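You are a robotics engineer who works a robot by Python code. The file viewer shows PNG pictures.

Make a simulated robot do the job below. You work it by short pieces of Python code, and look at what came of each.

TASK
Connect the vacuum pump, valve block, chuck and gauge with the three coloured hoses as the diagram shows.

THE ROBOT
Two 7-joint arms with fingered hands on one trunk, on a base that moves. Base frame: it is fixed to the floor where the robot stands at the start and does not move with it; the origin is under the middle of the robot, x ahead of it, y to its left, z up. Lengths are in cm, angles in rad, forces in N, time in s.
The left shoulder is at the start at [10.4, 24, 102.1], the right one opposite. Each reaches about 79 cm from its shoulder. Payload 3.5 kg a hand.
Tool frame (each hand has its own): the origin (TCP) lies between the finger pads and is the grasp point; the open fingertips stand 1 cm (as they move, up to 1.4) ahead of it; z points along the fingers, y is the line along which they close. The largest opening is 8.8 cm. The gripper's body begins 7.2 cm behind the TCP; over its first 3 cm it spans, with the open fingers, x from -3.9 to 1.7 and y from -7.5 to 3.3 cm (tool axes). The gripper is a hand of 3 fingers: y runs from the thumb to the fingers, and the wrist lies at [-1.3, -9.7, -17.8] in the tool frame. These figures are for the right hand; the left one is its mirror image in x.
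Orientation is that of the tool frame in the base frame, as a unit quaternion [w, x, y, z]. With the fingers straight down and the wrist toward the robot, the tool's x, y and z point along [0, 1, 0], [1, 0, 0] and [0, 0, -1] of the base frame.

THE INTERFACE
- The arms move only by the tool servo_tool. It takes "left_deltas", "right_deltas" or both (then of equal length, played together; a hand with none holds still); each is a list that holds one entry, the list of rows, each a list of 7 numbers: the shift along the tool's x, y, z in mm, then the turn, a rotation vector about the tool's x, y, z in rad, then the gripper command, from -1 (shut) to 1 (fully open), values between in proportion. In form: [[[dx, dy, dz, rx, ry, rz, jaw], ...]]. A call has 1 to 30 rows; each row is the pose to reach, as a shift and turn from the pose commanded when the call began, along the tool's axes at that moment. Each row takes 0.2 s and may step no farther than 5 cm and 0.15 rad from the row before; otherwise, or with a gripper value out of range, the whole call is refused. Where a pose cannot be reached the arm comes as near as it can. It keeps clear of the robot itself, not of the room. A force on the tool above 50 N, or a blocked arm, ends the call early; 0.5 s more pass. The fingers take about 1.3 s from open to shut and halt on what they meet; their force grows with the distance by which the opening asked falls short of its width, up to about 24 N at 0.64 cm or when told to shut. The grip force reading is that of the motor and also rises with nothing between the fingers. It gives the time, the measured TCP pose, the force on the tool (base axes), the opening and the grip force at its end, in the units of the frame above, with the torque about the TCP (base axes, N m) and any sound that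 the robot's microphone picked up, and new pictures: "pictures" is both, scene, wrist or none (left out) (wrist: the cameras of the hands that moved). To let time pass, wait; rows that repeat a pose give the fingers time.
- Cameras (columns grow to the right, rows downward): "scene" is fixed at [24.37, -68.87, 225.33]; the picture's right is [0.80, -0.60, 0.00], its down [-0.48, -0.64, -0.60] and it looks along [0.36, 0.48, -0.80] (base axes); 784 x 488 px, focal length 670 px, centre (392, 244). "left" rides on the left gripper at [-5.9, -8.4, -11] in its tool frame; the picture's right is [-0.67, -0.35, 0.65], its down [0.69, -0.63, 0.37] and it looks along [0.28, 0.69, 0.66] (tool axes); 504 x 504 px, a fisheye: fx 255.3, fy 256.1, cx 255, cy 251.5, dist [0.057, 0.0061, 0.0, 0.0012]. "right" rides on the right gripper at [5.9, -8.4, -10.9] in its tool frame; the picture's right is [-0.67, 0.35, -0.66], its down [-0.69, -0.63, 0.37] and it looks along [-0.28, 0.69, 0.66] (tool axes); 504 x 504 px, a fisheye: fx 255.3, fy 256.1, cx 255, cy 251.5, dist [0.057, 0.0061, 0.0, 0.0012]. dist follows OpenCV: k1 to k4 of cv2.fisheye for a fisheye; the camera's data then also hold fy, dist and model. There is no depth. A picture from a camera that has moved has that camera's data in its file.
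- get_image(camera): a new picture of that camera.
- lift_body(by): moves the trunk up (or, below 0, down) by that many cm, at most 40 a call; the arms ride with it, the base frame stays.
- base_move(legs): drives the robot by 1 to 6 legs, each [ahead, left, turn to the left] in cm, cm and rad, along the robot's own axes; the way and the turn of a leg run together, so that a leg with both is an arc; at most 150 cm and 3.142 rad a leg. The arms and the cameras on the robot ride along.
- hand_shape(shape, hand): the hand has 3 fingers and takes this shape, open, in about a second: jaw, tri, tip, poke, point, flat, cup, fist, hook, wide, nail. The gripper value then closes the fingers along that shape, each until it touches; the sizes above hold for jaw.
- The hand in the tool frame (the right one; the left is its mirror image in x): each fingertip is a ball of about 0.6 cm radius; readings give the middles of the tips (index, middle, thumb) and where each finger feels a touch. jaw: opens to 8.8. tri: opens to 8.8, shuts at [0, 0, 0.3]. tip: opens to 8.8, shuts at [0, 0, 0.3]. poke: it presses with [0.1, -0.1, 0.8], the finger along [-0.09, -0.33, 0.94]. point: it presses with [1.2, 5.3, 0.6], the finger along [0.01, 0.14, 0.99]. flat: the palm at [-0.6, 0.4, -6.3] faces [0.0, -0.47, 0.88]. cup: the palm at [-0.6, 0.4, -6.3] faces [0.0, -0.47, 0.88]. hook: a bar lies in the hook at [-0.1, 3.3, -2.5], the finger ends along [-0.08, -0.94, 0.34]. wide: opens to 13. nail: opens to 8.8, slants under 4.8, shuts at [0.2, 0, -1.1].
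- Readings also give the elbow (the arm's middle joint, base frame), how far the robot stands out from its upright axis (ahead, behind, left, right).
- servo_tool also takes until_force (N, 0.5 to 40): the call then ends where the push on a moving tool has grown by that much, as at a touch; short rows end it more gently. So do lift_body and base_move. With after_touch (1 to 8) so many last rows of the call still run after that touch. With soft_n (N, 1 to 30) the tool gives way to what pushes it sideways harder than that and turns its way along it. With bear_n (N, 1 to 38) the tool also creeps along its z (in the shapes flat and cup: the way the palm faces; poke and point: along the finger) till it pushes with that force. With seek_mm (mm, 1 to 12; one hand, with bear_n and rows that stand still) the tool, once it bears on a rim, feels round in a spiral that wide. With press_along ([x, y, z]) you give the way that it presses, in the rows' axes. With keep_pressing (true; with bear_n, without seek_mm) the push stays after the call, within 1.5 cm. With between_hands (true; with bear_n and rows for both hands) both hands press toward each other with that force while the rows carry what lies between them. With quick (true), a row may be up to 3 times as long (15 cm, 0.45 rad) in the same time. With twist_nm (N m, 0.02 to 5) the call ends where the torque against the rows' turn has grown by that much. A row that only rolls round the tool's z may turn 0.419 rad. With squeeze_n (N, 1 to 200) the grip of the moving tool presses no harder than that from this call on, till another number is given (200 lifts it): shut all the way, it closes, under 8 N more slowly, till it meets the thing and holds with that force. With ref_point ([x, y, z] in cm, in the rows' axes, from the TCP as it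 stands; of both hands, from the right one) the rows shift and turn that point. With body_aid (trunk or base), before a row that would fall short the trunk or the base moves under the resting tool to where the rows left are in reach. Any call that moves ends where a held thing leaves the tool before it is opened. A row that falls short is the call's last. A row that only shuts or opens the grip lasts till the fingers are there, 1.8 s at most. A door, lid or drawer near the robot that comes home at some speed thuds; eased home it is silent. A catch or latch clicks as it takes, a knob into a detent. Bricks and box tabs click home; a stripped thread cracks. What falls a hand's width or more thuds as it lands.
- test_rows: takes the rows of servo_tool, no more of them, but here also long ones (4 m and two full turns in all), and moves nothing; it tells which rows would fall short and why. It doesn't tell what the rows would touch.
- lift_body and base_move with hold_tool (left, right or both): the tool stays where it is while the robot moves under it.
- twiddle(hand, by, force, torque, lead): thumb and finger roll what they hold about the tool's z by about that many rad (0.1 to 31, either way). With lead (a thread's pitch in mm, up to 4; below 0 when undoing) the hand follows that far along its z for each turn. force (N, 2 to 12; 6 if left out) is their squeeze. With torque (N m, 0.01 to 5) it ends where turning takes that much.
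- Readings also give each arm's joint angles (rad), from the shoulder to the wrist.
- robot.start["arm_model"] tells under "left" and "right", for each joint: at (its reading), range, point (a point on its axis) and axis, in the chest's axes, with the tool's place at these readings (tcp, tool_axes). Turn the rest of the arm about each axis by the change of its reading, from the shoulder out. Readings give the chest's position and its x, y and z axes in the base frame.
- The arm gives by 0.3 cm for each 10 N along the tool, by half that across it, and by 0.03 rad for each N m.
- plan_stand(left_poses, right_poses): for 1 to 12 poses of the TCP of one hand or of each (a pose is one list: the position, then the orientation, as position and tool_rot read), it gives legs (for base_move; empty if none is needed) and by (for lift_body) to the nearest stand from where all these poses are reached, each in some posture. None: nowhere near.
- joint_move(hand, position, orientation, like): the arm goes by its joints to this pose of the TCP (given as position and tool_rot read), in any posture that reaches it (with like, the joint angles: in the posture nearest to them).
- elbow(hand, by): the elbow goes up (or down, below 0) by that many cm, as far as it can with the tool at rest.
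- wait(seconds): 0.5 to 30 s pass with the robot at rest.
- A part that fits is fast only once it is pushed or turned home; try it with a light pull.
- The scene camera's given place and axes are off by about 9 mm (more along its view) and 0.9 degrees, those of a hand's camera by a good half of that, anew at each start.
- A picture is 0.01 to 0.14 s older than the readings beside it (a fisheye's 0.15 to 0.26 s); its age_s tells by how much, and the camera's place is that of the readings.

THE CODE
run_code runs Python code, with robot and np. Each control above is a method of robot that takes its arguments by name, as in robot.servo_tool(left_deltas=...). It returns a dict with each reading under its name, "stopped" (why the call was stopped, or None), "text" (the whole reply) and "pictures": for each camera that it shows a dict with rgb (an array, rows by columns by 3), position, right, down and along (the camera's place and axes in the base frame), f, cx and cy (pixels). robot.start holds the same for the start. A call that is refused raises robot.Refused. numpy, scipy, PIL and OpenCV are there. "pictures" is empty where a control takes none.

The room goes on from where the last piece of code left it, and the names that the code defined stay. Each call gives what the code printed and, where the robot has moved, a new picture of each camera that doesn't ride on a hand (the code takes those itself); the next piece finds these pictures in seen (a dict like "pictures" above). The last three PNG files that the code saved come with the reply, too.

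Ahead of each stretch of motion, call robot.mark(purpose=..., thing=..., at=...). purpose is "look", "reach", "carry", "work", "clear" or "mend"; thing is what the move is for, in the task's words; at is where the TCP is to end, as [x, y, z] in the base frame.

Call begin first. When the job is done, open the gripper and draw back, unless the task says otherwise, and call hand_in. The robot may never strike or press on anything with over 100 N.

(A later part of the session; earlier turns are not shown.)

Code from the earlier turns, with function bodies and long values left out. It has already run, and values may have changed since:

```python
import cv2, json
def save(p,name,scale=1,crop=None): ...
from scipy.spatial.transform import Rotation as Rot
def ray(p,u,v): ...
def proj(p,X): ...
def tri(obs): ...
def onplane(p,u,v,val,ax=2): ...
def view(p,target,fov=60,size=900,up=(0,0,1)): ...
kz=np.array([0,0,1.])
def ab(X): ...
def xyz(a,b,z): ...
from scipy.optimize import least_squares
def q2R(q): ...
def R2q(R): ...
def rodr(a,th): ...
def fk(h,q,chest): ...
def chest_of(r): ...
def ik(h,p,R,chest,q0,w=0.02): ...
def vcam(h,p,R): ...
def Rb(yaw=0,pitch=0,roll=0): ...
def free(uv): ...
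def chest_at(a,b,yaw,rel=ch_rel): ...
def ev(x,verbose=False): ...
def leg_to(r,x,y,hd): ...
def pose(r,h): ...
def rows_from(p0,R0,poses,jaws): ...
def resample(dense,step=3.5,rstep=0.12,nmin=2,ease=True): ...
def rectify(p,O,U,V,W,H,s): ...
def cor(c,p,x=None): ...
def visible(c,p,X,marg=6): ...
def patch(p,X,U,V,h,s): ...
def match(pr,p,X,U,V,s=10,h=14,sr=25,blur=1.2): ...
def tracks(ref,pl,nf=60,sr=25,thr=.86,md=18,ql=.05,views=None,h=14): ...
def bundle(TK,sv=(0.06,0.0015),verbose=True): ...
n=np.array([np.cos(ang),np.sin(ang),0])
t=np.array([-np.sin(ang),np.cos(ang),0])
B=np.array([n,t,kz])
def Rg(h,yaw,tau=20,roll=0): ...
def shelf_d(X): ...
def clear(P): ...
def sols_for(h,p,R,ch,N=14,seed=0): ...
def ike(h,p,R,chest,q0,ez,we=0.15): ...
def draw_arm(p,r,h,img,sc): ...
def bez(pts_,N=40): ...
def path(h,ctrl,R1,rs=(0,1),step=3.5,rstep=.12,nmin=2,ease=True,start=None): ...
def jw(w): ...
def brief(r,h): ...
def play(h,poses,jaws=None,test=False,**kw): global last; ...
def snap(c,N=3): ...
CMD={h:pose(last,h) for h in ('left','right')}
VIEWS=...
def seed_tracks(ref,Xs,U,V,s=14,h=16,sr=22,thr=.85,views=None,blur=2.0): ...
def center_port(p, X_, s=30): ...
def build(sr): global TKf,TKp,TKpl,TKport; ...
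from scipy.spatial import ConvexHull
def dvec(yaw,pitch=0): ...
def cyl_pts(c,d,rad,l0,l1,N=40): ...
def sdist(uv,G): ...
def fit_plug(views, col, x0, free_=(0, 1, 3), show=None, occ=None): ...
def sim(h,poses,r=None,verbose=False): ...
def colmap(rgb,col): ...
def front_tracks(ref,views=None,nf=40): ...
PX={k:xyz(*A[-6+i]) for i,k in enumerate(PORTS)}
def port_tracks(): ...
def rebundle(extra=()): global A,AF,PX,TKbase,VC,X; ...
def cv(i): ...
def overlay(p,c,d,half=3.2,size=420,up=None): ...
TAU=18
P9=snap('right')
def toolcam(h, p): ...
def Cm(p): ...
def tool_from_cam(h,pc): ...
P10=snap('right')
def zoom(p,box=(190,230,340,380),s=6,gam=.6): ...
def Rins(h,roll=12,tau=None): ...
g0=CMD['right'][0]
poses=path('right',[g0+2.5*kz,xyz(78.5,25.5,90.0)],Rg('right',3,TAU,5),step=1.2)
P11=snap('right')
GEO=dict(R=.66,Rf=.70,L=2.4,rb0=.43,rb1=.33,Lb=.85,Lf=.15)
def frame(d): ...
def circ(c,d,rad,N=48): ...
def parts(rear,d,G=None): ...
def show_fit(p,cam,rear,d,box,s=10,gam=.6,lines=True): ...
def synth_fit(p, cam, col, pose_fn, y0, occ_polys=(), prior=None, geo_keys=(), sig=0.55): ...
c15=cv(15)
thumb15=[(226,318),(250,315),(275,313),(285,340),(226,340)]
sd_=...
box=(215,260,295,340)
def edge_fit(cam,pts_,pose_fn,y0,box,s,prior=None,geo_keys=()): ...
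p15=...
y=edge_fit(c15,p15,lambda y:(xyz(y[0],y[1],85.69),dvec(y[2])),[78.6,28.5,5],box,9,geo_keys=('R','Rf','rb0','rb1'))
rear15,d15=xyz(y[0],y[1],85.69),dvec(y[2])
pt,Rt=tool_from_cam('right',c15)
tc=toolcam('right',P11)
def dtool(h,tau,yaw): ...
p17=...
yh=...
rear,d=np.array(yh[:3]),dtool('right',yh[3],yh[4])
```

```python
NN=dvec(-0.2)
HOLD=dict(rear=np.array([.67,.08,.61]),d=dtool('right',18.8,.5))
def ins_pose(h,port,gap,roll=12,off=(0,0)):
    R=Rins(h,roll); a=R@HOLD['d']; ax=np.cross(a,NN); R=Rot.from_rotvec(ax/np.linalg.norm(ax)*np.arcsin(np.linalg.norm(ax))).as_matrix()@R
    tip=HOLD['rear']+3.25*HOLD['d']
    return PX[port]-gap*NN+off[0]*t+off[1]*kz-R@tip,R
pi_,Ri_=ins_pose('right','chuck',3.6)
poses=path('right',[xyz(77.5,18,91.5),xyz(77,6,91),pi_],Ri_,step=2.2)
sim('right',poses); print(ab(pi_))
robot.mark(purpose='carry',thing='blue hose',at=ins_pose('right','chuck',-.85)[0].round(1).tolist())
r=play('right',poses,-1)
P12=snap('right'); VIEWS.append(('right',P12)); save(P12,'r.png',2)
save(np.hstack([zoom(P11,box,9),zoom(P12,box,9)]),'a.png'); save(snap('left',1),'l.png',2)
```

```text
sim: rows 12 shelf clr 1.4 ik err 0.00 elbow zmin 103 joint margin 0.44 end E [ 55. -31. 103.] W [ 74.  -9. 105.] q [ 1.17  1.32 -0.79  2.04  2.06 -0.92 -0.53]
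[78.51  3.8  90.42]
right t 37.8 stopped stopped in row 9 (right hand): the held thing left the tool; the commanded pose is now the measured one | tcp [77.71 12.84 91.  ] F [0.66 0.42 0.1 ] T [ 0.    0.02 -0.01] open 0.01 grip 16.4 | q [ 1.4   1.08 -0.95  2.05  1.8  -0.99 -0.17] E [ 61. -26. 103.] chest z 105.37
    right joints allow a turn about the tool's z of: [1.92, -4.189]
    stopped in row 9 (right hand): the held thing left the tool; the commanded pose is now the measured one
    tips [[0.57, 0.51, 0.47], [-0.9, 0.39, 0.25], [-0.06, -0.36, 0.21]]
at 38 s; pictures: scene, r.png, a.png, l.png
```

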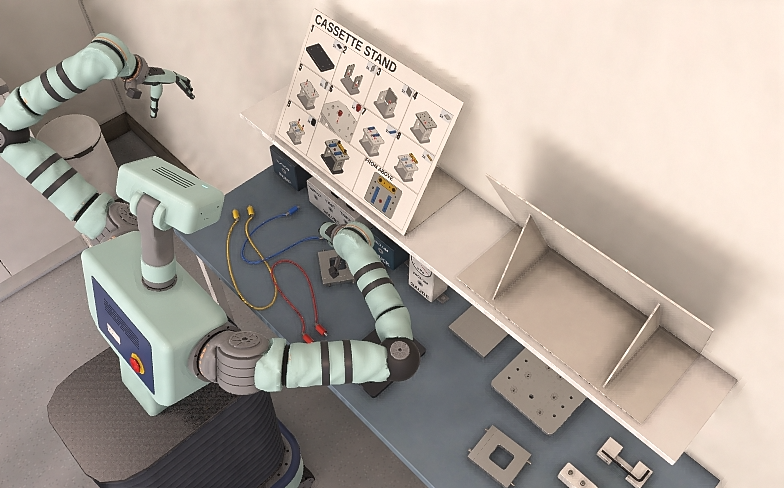

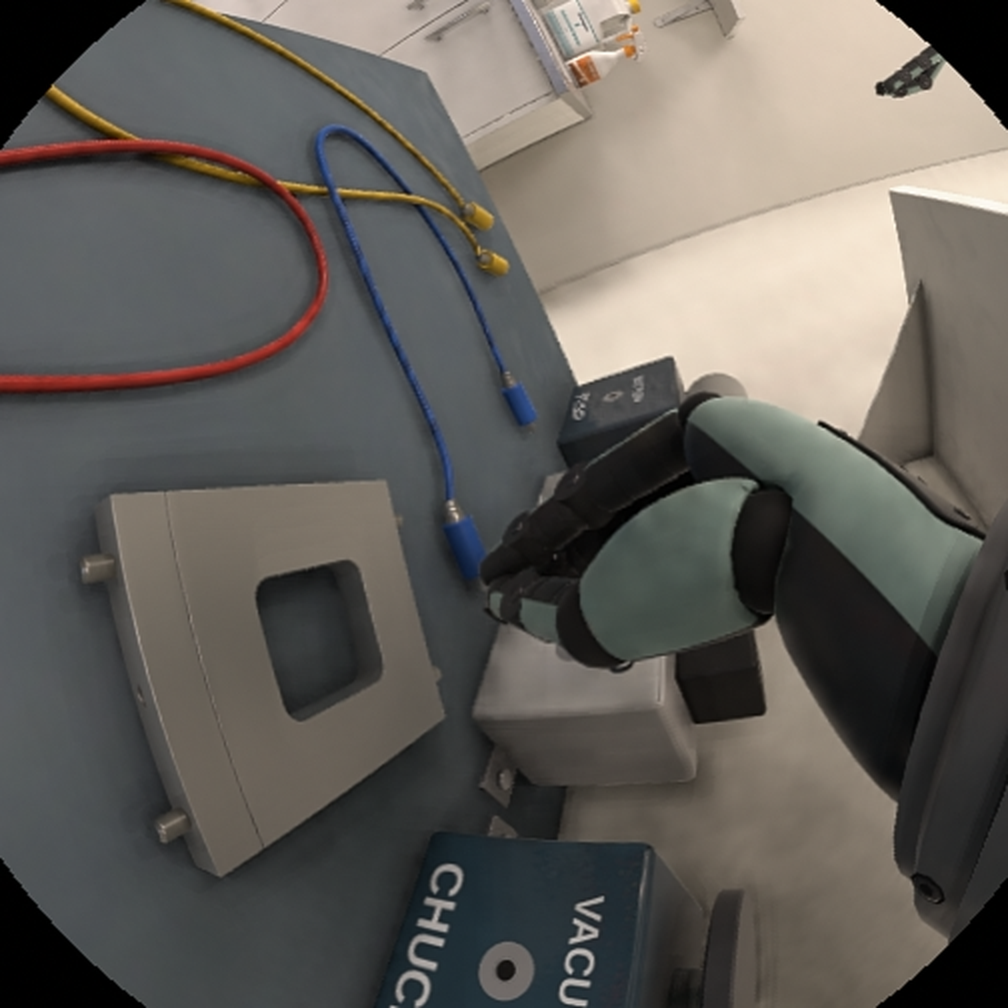

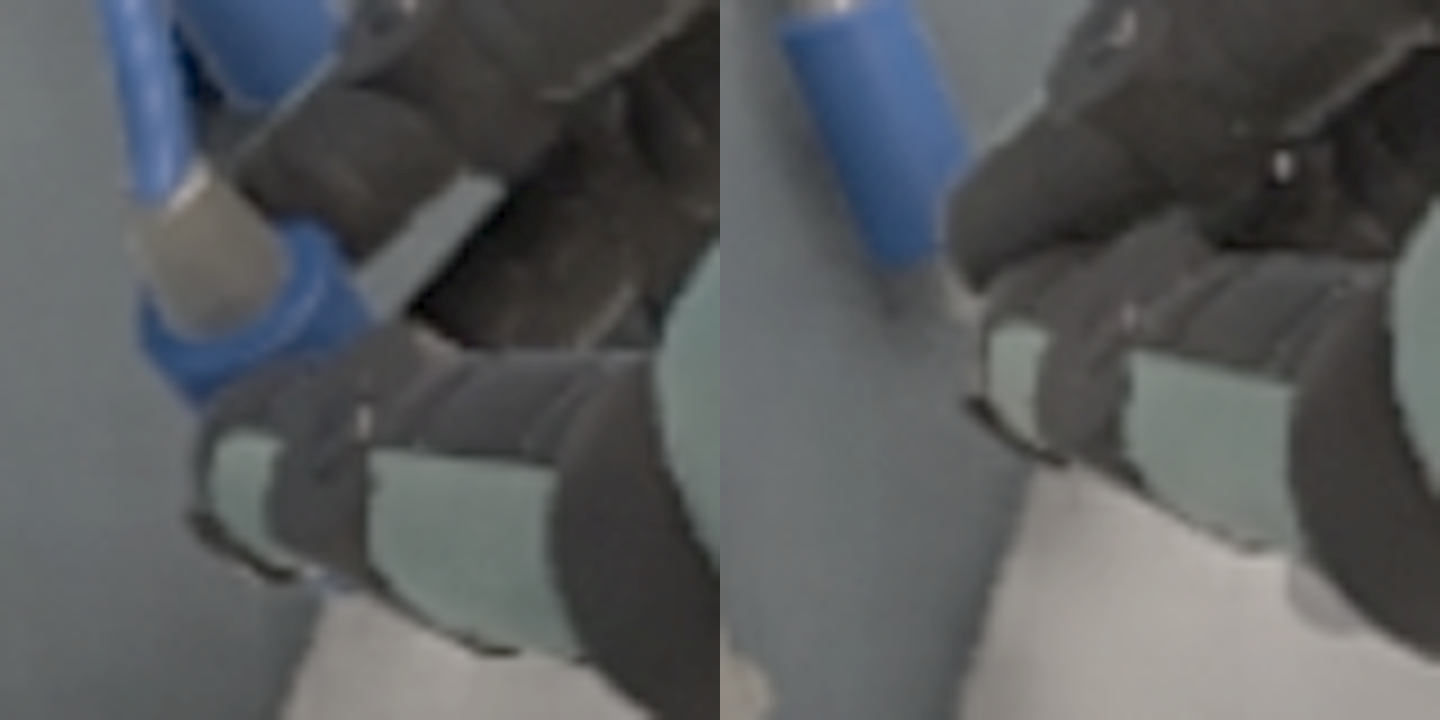

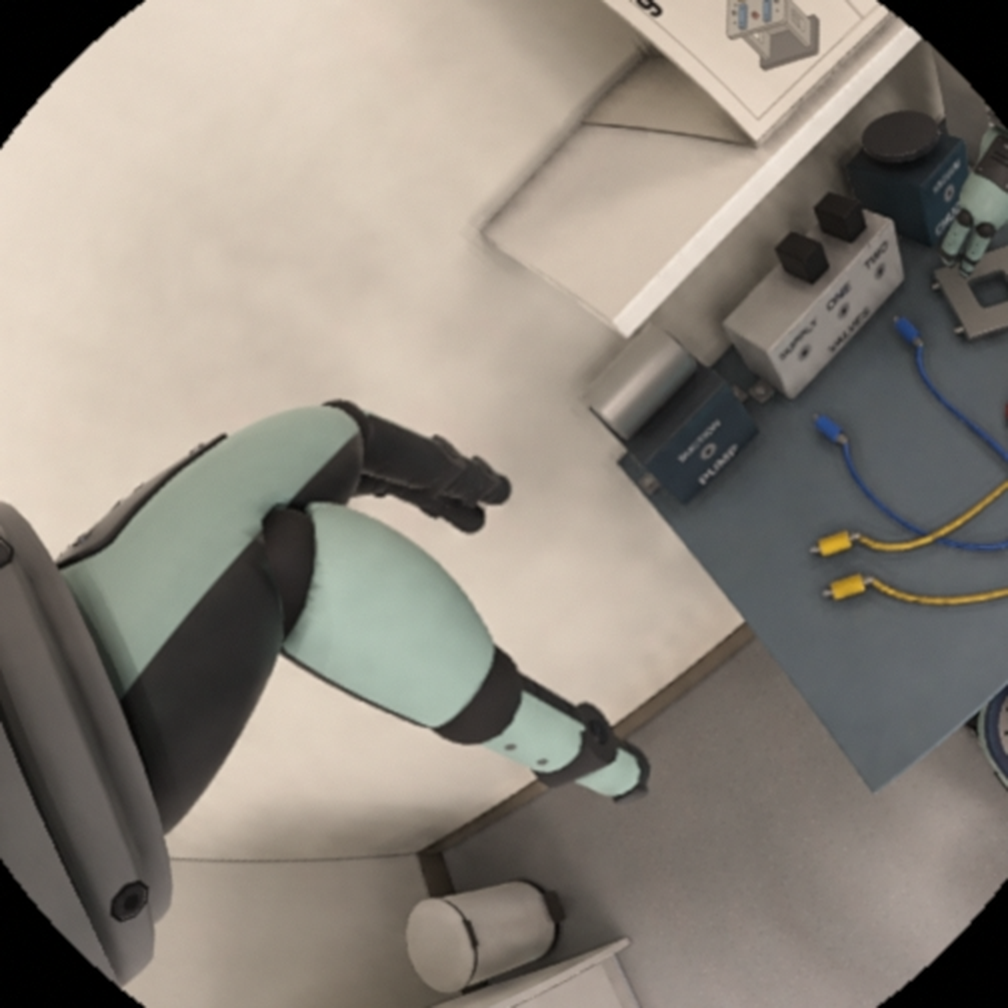

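```python
def cam_of(h,p,nsm=None):
    return cor(h,p)
PL_=snap('left'); PS=snap('scene')
def top(p,a0,b0,W,H,s=40,z=85.7,grid=True):
    im=rectify(p,xyz(a0,b0,z),-t,-n,W,H,s); im=np.clip(255*(im/255.)**.7,0,255).astype(np.uint8)
    if grid:
        g=1 if s>=30 else 5
        for k in range(int(np.ceil((b0-W)/g))*g,int(b0)+1,g):
            x=int((b0-k)*s); cv2.line(im,(x,0),(x,8),(255,255,0),1); cv2.putText(im,str(k),(x-8,20),0,.38,(255,255,0),1)
        for k in range(int(np.ceil((a0-H)/g))*g,int(a0)+1,g):
            y=int((a0-k)*s); cv2.line(im,(0,y),(8,y),(255,255,0),1); cv2.putText(im,str(k),(10,y+4),0,.38,(255,255,0),1)
    return im
vs=[cor('right',P12),cor('left',PL_)]
save(np.hstack([top(p,85,27,13,13,50) for p in vs]),'a.png')
PR,PL=0.7,2.4
x=fit_plug(vs,'blue',(80,21,85.7,0),(0,1,3)); print(x)
for p in vs: print(fit_plug([p],'blue',x,(0,1,3)))
save(np.hstack([overlay(p,xyz(*x[:3]),dvec(x[3]),3.2,500) for p in vs]),'b.png')
```

```text
[ 80.29  19.41  85.7  -20.92   0.     0.7    2.4 ]
[ 80.28  19.46  85.7  -18.79   0.     0.7    2.4 ]
[ 80.38  19.15  85.7  -17.65   0.     0.7    2.4 ]
at 38 s; pictures: a.png, b.png
```

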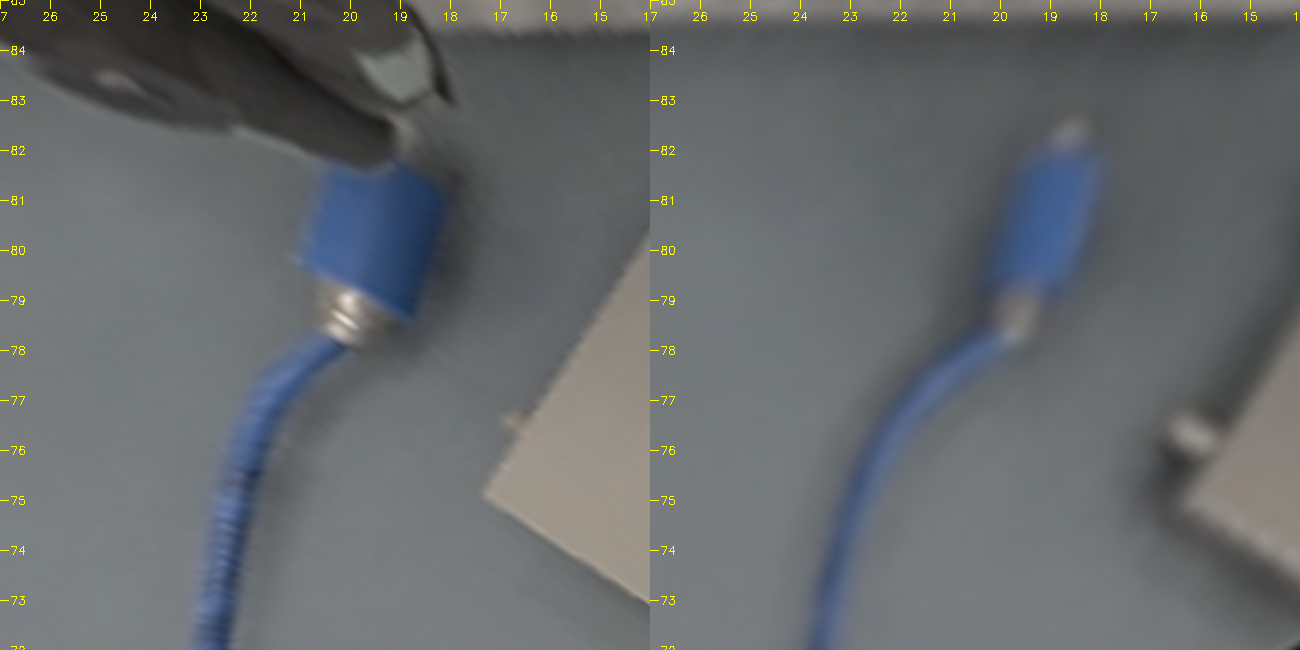

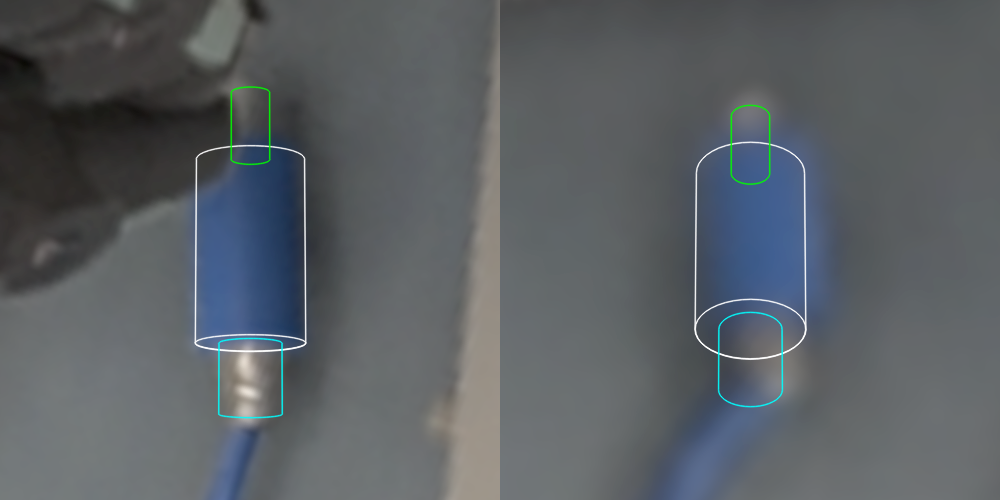

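```python
GEO.update(L=2.6,R=.70,Rf=.70); PL=2.6; PIN=.8
TAU=7; yaw=-20; d=dvec(yaw); rear=xyz(79.2,19.8,85.7)
def grasp_pose(h,rear,yaw,z,ax=.78,tau=None):
    p=rear+ax*dvec(yaw); p=np.array([p[0],p[1],z]); return p,Rg(h,yaw,TAU if tau is None else tau)
g,Rk=grasp_pose('right',rear,yaw,86.15)
robot.mark(purpose='mend',thing='blue hose',at=g.round(1).tolist())
poses=path('right',[xyz(78.6,17.5,89.8),g+3.2*kz,g+1.2*kz],Rk,rs=(0,.85),step=1.6,rstep=.1)
sim('right',poses)
r=play('right',poses,jw(2.8))
P13=snap('right'); VIEWS+= [('right',P13)]; save(P13,'r.png',2)
rebundle(front_tracks(len(VIEWS)-1,views=[2,11,12,13,14,15,16,17,18,19]))
pc=cv(len(VIEWS)-1); box=(200,260,290,350)
save(np.hstack([show_fit(P13,pc,rear,d,box,8),zoom(P13,box,8)]),'a.png')
```

```text
sim: rows 8 shelf clr 1.6 ik err 0.00 elbow zmin 103 joint margin 0.48 end E [ 67. -17. 104.] W [ 76.  11. 105.] q [ 1.6   0.79 -1.16  1.82  1.62 -1.18  0.48]
right t 39.8 stopped None | tcp [79.91 19.4  87.37] F [0.95 0.28 0.7 ] T [-0.02  0.03  0.  ] open 2.84 grip 0.1 | q [ 1.6   0.79 -1.16  1.82  1.62 -1.17  0.48] E [ 67. -17. 104.] chest z 105.37
    right joints allow a turn about the tool's z of: [1.745, -1.745]
    tips [[0.5, 2.02, 0.3], [-0.88, 2.02, 0.32], [0.01, -2.12, 0.16]]
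tracks 168 median px 0.09278209905445829 obs [114, 94, 110, 109, 111, 83, 87, 0, 28, 25, 61, 80, 50, 46, 23, 16, 9, 10, 8, 14]
scene [ 0.06 -0.54  1.86] [ 0.72  0.14 -0.12] +- [0.15 0.14 0.16] [0.05 0.06 0.07]
left [-0.21 -0.31  0.48] [-0.29 -0.14  0.02] +- [0.07 0.08 0.08] [0.07 0.07 0.07]
right [-0.11  0.16  0.27] [ 0.23 -0.33  0.12] +- [0.06 0.05 0.07] [0.06 0.04 0.06]
pump [84.82 42.65 89.5 ] [2, 3, 4, 10, 12, 18, 19]
sup [84.83 29.02 89.56] [0, 1, 2, 3, 4, 10, 11, 12]
one [84.85 23.03 89.59] [0, 1, 2, 3, 4, 10, 11, 12, 13, 14, 15, 16, 17]
two [84.88 17.03 89.59] [0, 1, 2, 3, 4, 10, 11, 12, 13]
chuck [84.92  4.05 89.67] [1, 2, 3, 4, 10, 11, 18]
gauge [85.04 -9.77 89.56] [0, 1, 2, 3, 4]
view corr (last 4)
 [[-0.13  0.04 -0.01 -0.01 -0.02  0.03]
 [-0.01 -0.06  0.11  0.03 -0.01 -0.01]
 [ 0.03 -0.03 -0.04  0.04  0.04  0.  ]
 [ 0.05 -0.03 -0.02 -0.   -0.03 -0.07]]
at 40 s; pictures: scene, r.png, a.png
```

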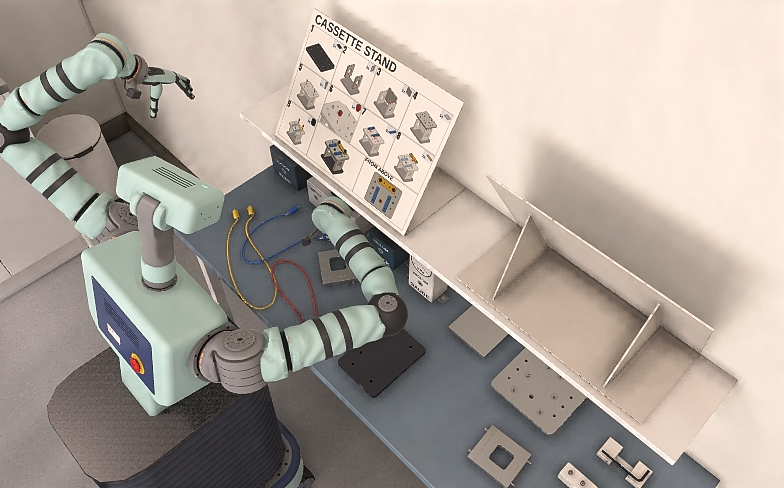

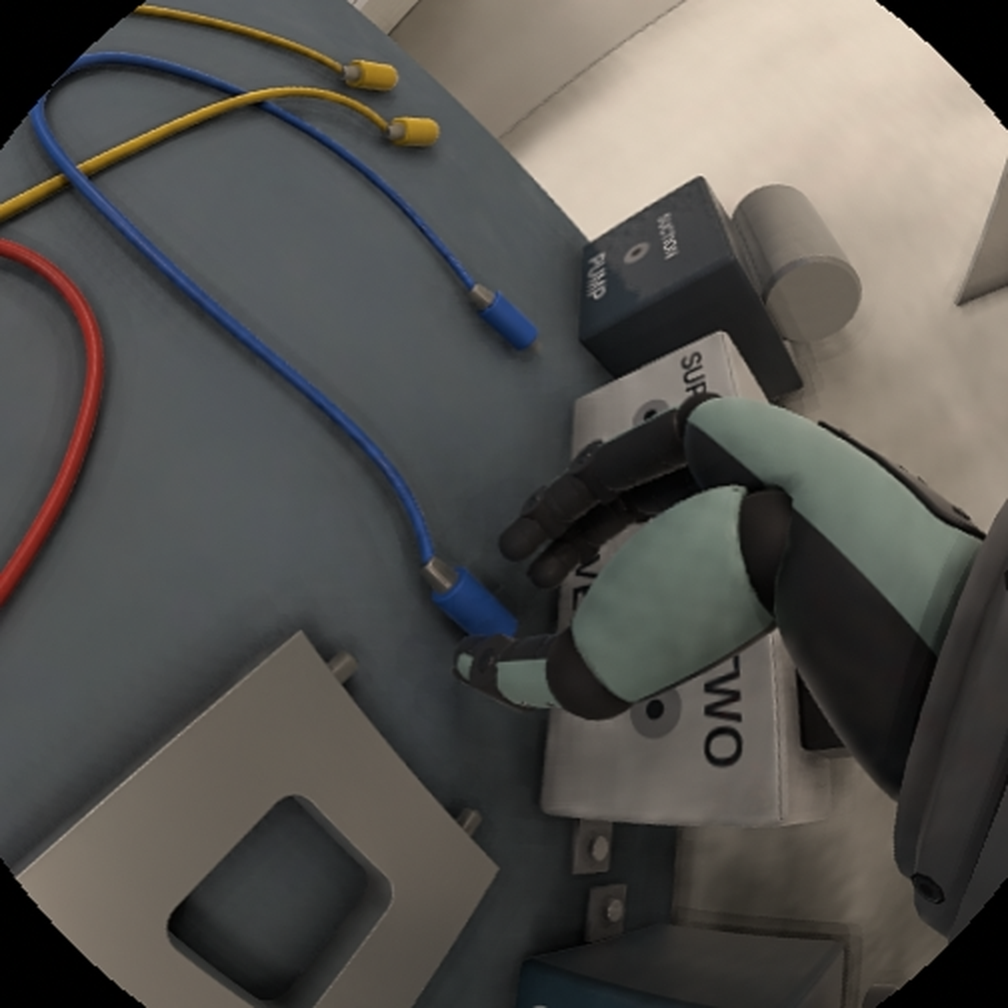

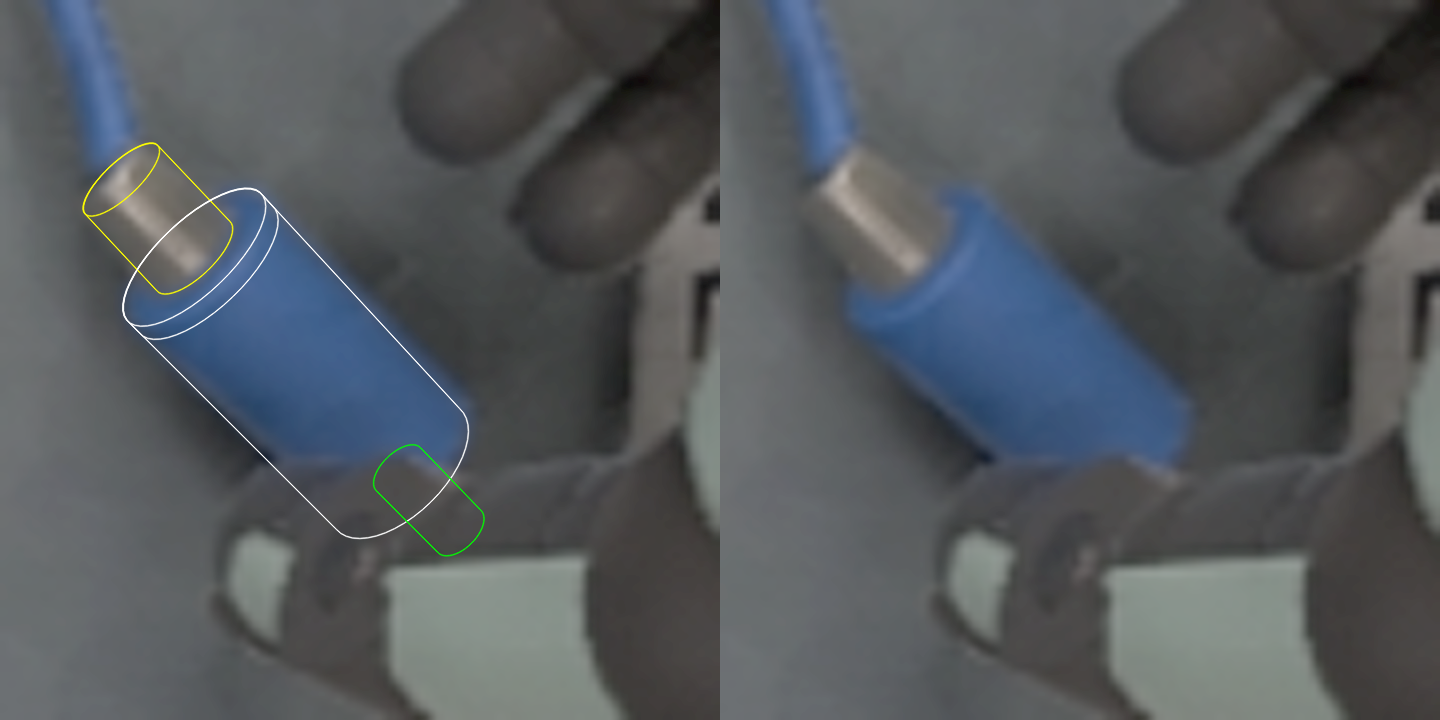

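```python
pt,Rt=tool_from_cam('right',pc); err=pt-CMD['right'][0]; print('true-cmd',B@err)
yaw=-19; rear=xyz(79.22,19.85,85.7)
g,Rk=grasp_pose('right',rear,yaw,86.15,ax=.85); g=g-err*[1,1,0]
robot.mark(purpose='mend',thing='blue hose',at=g.round(1).tolist())
r=play('right',[(g+.5*kz,Rk),(g+.1*kz,Rk)],jw(2.8))
r=play('right',[(g+.1*kz,Rk)]*6,[jw(2.8)]*3+[-1]*3,bear_n=4,squeeze_n=14)
CMD['right']=pose(r,'right')
P14=snap('right'); VIEWS+=[('right',P14)]; box=(215,260,295,340)
save(np.hstack([zoom(P10,box,9),zoom(P14,box,9)]),'a.png')
```

```text
true-cmd [ 0.12 -0.14  0.19]
right t 40.5 stopped None | tcp [79.78 19.6  86.35] F [ 0.89 -0.93 -0.4 ] T [ 0.02 -0.01  0.  ] open 2.84 grip 0.2 | q [ 1.58  0.78 -1.17  1.82  1.6  -1.15  0.45] E [ 67. -17. 104.] chest z 105.37
    right joints allow a turn about the tool's z of: [1.745, -1.92]
    tips [[0.5, 2.02, 0.3], [-0.88, 2.02, 0.32], [0.01, -2.12, 0.16]]
right t 42.8 stopped None | tcp [79.89 19.6  86.21] F [0.01 0.1  3.5 ] T [ 0.04  0.01 -0.01] open 0.78 grip 13.7 | q [ 1.57  0.78 -1.17  1.81  1.59 -1.15  0.45] E [ 66. -17. 103.] chest z 105.38
    right_touch: [[0.61, 0.64, 0.47], [-1.09, 0.55, 0.42], [-0.02, -0.82, 0.27]]
    right joints allow a turn about the tool's z of: [1.745, -1.92]
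    tips [[0.5, 0.91, 0.38], [-0.99, 0.84, 0.2], [0.01, -1.3, 0.2]]
at 43 s; pictures: scene, a.png
```

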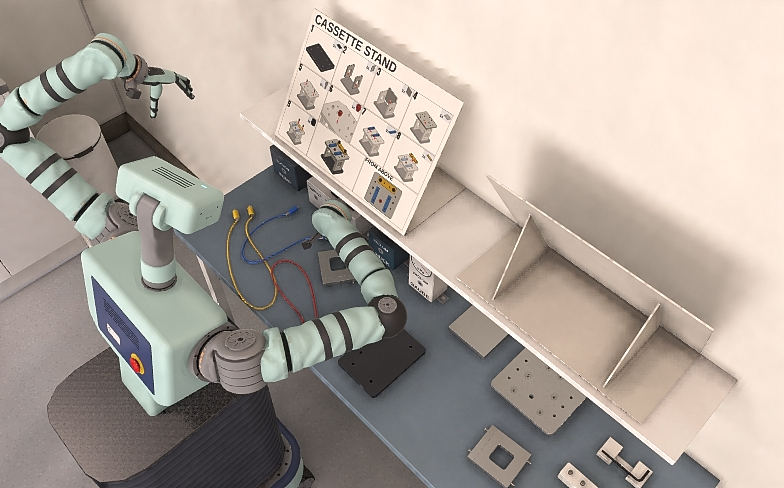

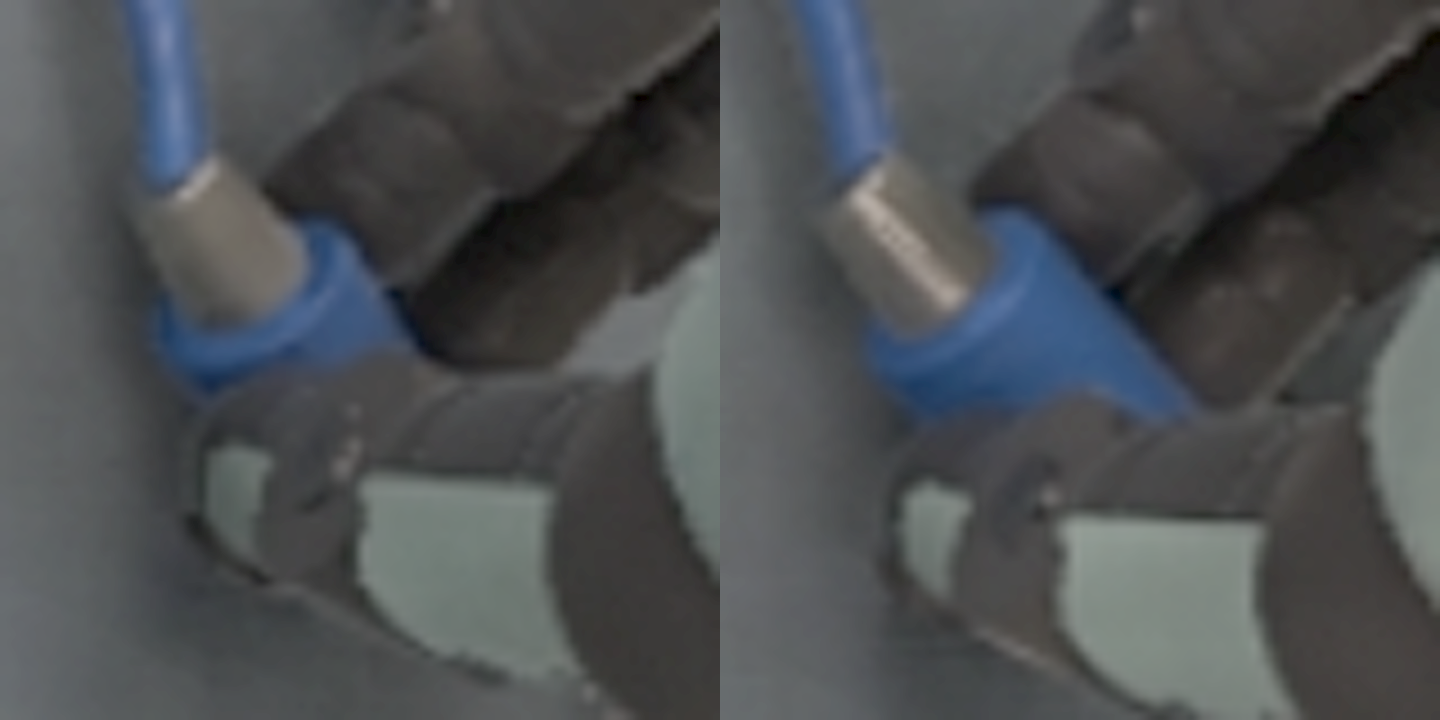

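```python
robot.mark(purpose='carry',thing='blue hose',at=xyz(83,4,90).round(1).tolist())
g0=CMD['right'][0]
poses=path('right',[g0+2.2*kz-.3*n,xyz(78.5,17.0,89.6)],Rg('right',-10,TAU,10),rs=(.15,1),step=1.2,rstep=.08)
sim('right',poses)
r=play('right',poses,-1)
P15=snap('right'); VIEWS+=[('right',P15)]
save(np.hstack([zoom(P14,box,9),zoom(P15,box,9)]),'a.png'); save(P15,'r.png',2)
```

```text
sim: rows 6 shelf clr 2.6 ik err 0.00 elbow zmin 102 joint margin 0.59 end E [ 64. -22. 102.] W [ 75.   5. 105.] q [ 1.46  0.93 -1.02  1.92  1.75 -1.02  0.12]
right t 44.9 stopped None | tcp [78.5  17.03 89.33] F [-0.01 -0.1  -0.3 ] T [ 0.03 -0.   -0.03] open 0.71 grip 14.5 | q [ 1.46  0.93 -1.03  1.93  1.73 -1.01  0.13] E [ 64. -21. 102.] chest z 105.5
    right_touch: [[0.42, 0.64, 0.43], [-0.89, 0.52, 0.41], [-0.04, -0.86, 0.34]]
    right joints allow a turn about the tool's z of: [1.745, -1.92]
    tips [[0.4, 0.89, 0.43], [-0.99, 0.84, 0.2], [0.01, -1.3, 0.2]]
at 45 s; pictures: scene, a.png, r.png
```

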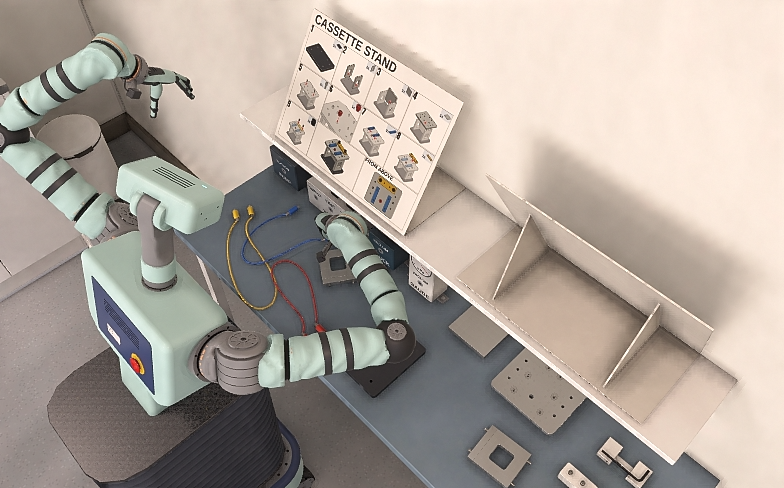

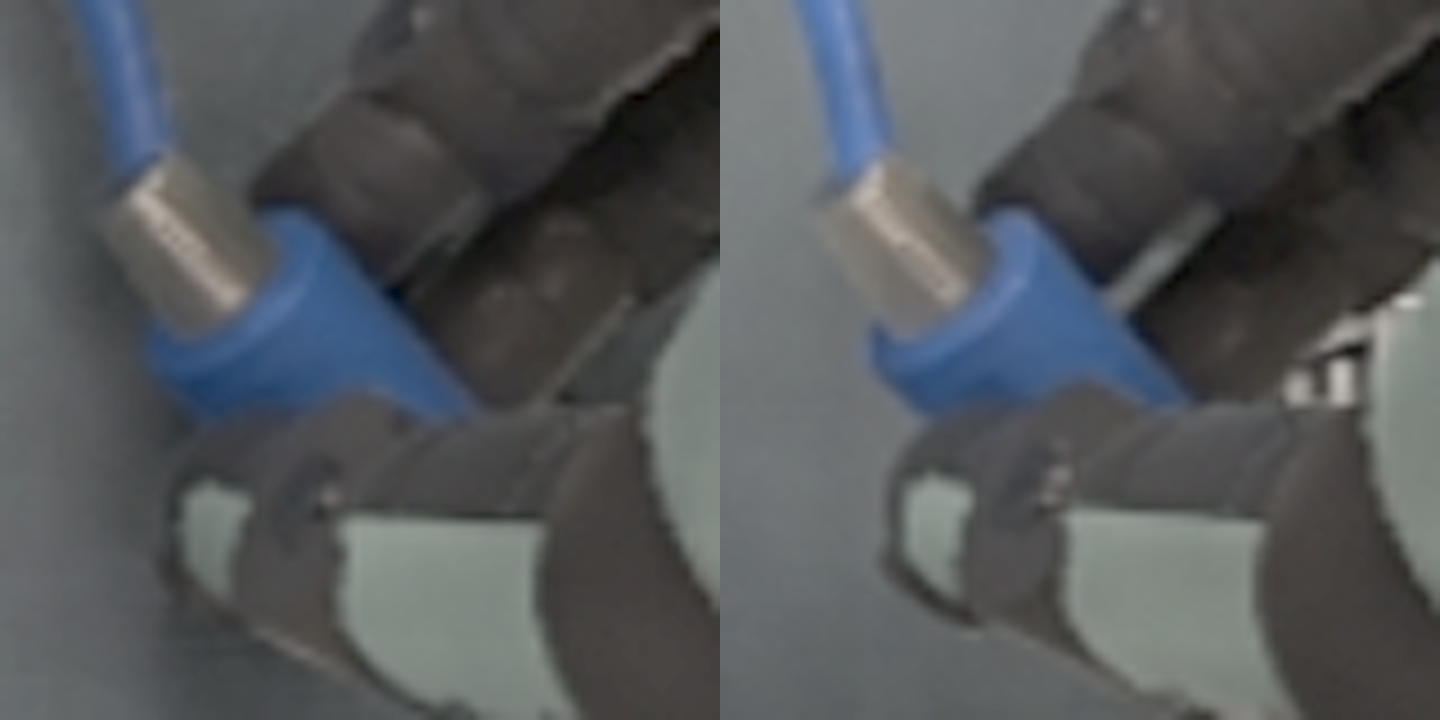

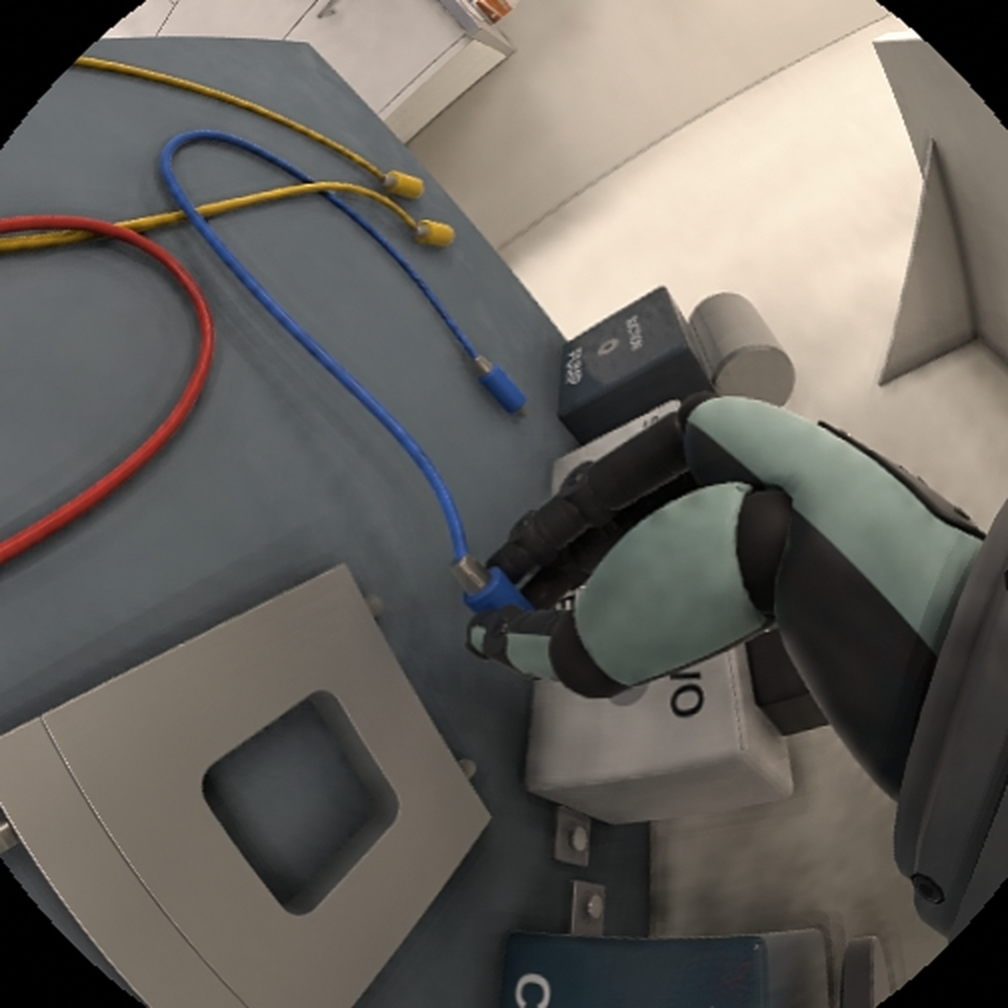

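```python
iv=len(VIEWS)-2
rebundle(front_tracks(iv,views=[2,11,13,14,15,17,18,19,20,21])+front_tracks(iv+1,views=[2,11,13,14,15,17,18,19,20,21]))
p20={'sl':[(345,255),(410,335),(470,405),(175,390),(200,415)],'fl':[(300,210),(325,228),(150,345),(155,370)],
     'ring':[(303,283),(253,338),(195,368)],'barb':[(108,240),(150,300),(188,332),(240,310),(272,265),(235,215),(195,168)]}
c20=cv(iv); pt,Rt=tool_from_cam('right',c20); print('true tcp',ab(pt))
y=edge_fit(c20,p20,lambda y:(xyz(y[0],y[1],85.7),dvec(y[2])),[79.2,19.8,-19],box,9)
rear=Rt.T@(xyz(y[0],y[1],85.7)-pt); d=Rt.T@dvec(y[2]); print('in tool',rear,d,'tip',rear+3.4*d)
tc=toolcam('right',P14)
save(np.hstack([show_fit(P14,tc,rear,d,box,9),show_fit(P15,tc,rear,d,box,9)]),'a.png')
```

```text
tracks 195 median px 0.09298161591676683 obs [114, 94, 132, 109, 111, 83, 87, 0, 28, 25, 61, 95, 50, 51, 23, 16, 9, 10, 17, 39, 28, 24]
scene [ 0.07 -0.54  1.87] [ 0.71  0.13 -0.1 ] +- [0.15 0.14 0.16] [0.05 0.06 0.07]
left [-0.2  -0.34  0.48] [-0.29 -0.12  0.04] +- [0.07 0.08 0.08] [0.07 0.07 0.07]
right [-0.09  0.16  0.27] [ 0.21 -0.35  0.14] +- [0.06 0.05 0.07] [0.06 0.04 0.06]
pump [84.76 42.61 89.56] [2, 3, 4, 10, 12, 18, 19, 20, 21]
sup [84.81 29.   89.57] [0, 1, 2, 3, 4, 10, 11, 12]
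one [84.82 23.01 89.6 ] [0, 1, 2, 3, 4, 10, 11, 12, 13, 14, 15, 16, 17]
two [84.85 17.01 89.6 ] [0, 1, 2, 3, 4, 10, 11, 12, 13]
chuck [84.86  4.06 89.72] [1, 2, 3, 4, 10, 11, 18]
gauge [85.01 -9.78 89.57] [0, 1, 2, 3, 4]
view corr (last 4)
 [[ 0.04 -0.06 -0.08  0.08  0.06  0.  ]
 [ 0.01 -0.06 -0.09  0.03 -0.01 -0.  ]
 [ 0.04  0.    0.06  0.    0.06  0.04]
 [ 0.06  0.03  0.12 -0.1  -0.11 -0.1 ]]
true tcp [79.84 19.64 86.14]
rms 1.21 y [ 79.09  19.78 -20.13] +- [0.01 0.01 0.58]
in tool [ 0.81 -0.11  0.35] [-0.99 -0.02  0.12] tip [-2.57 -0.17  0.76]
at 45 s; pictures: a.png
```

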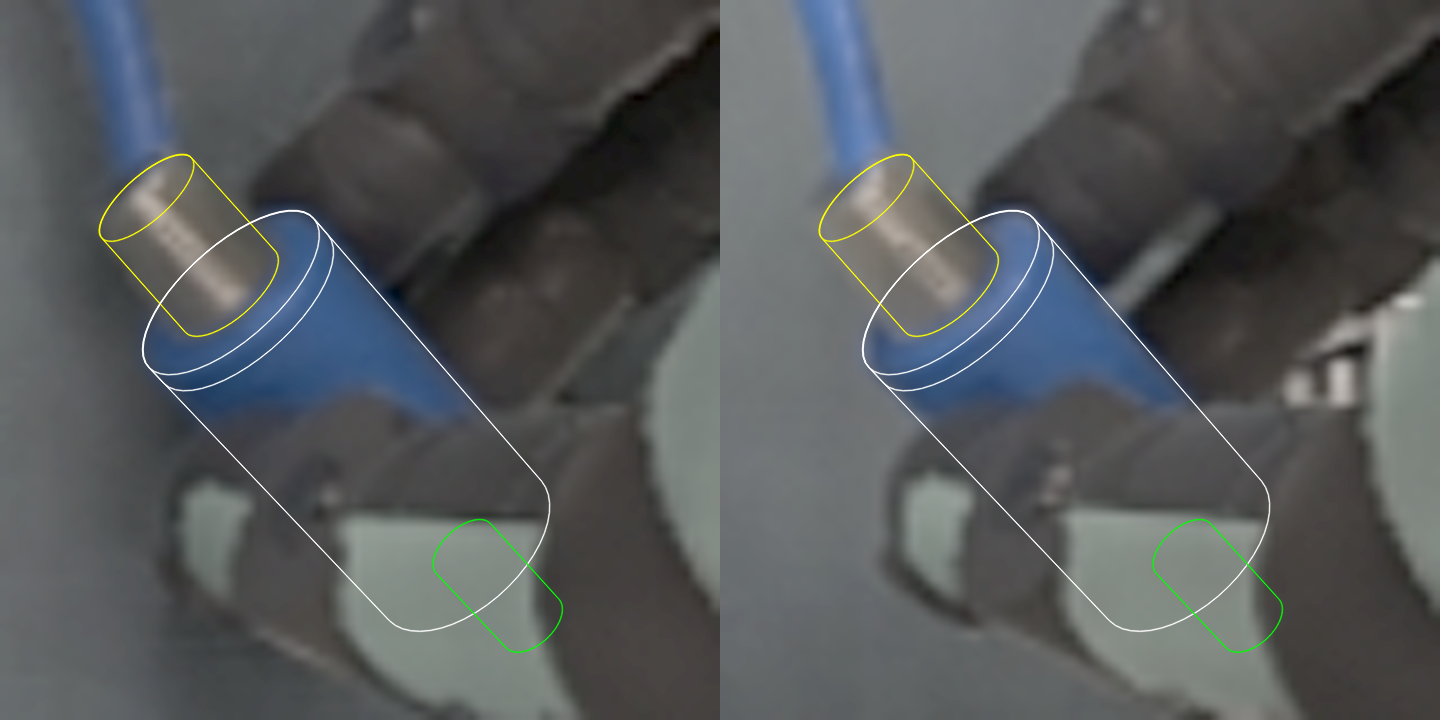

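```python
d=np.array([-.992,-.03,.12]); HOLD=dict(rear=rear,d=d/np.linalg.norm(d)); LT=3.4
def ins_pose(h,port,gap,roll=14,off=(0,0)):
    R=Rins(h,roll); a=R@HOLD['d']; ax=np.cross(a,NN); R=Rot.from_rotvec(ax/np.linalg.norm(ax)*np.arcsin(np.linalg.norm(ax))).as_matrix()@R
    tip=HOLD['rear']+LT*HOLD['d']
    return PX[port]-gap*NN+off[0]*t+off[1]*kz-R@tip,R
pi_,Ri_=ins_pose('right','chuck',3.6)
poses=path('right',[xyz(77.5,11,90.3),xyz(77.5,4.5,90.2),pi_],Ri_,step=1.6)
sim('right',poses); print(ab(pi_))
robot.mark(purpose='carry',thing='blue hose',at=ins_pose('right','chuck',-.8)[0].round(1).tolist())
r=play('right',poses,-1)
P16=snap('right'); VIEWS.append(('right',P16)); save(P16,'r.png',2)
save(np.hstack([show_fit(P15,tc,HOLD['rear'],HOLD['d'],box,9),show_fit(P16,tc,HOLD['rear'],HOLD['d'],box,9)]),'a.png'); save(snap('left',1),'l.png',2)
```

```text
sim: rows 10 shelf clr 2.4 ik err 0.00 elbow zmin 101 joint margin 0.52 end E [ 57. -29. 101.] W [ 78. -10. 105.] q [ 1.18  1.21 -0.76  1.86  2.34 -1.16 -0.57]
[78.61  4.1  90.18]
right t 47.3 stopped None | tcp [78.56  4.14 90.13] F [-0.7  0.8 -0.7] T [ 0.01 -0.03 -0.04] open 0.72 grip 13.8 | q [ 1.19  1.21 -0.77  1.86  2.34 -1.15 -0.58] E [ 57. -29. 102.] chest z 105.5
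    right_touch: [[0.41, 0.65, 0.38], [-0.99, 0.51, 0.43], [0.0, -0.88, 0.33]]
    right joints allow a turn about the tool's z of: [2.269, -1.222]
    tips [[0.4, 0.89, 0.43], [-0.91, 0.92, 0.3], [0.01, -1.3, 0.2]]
at 48 s; pictures: scene, r.png, a.png, l.png
```

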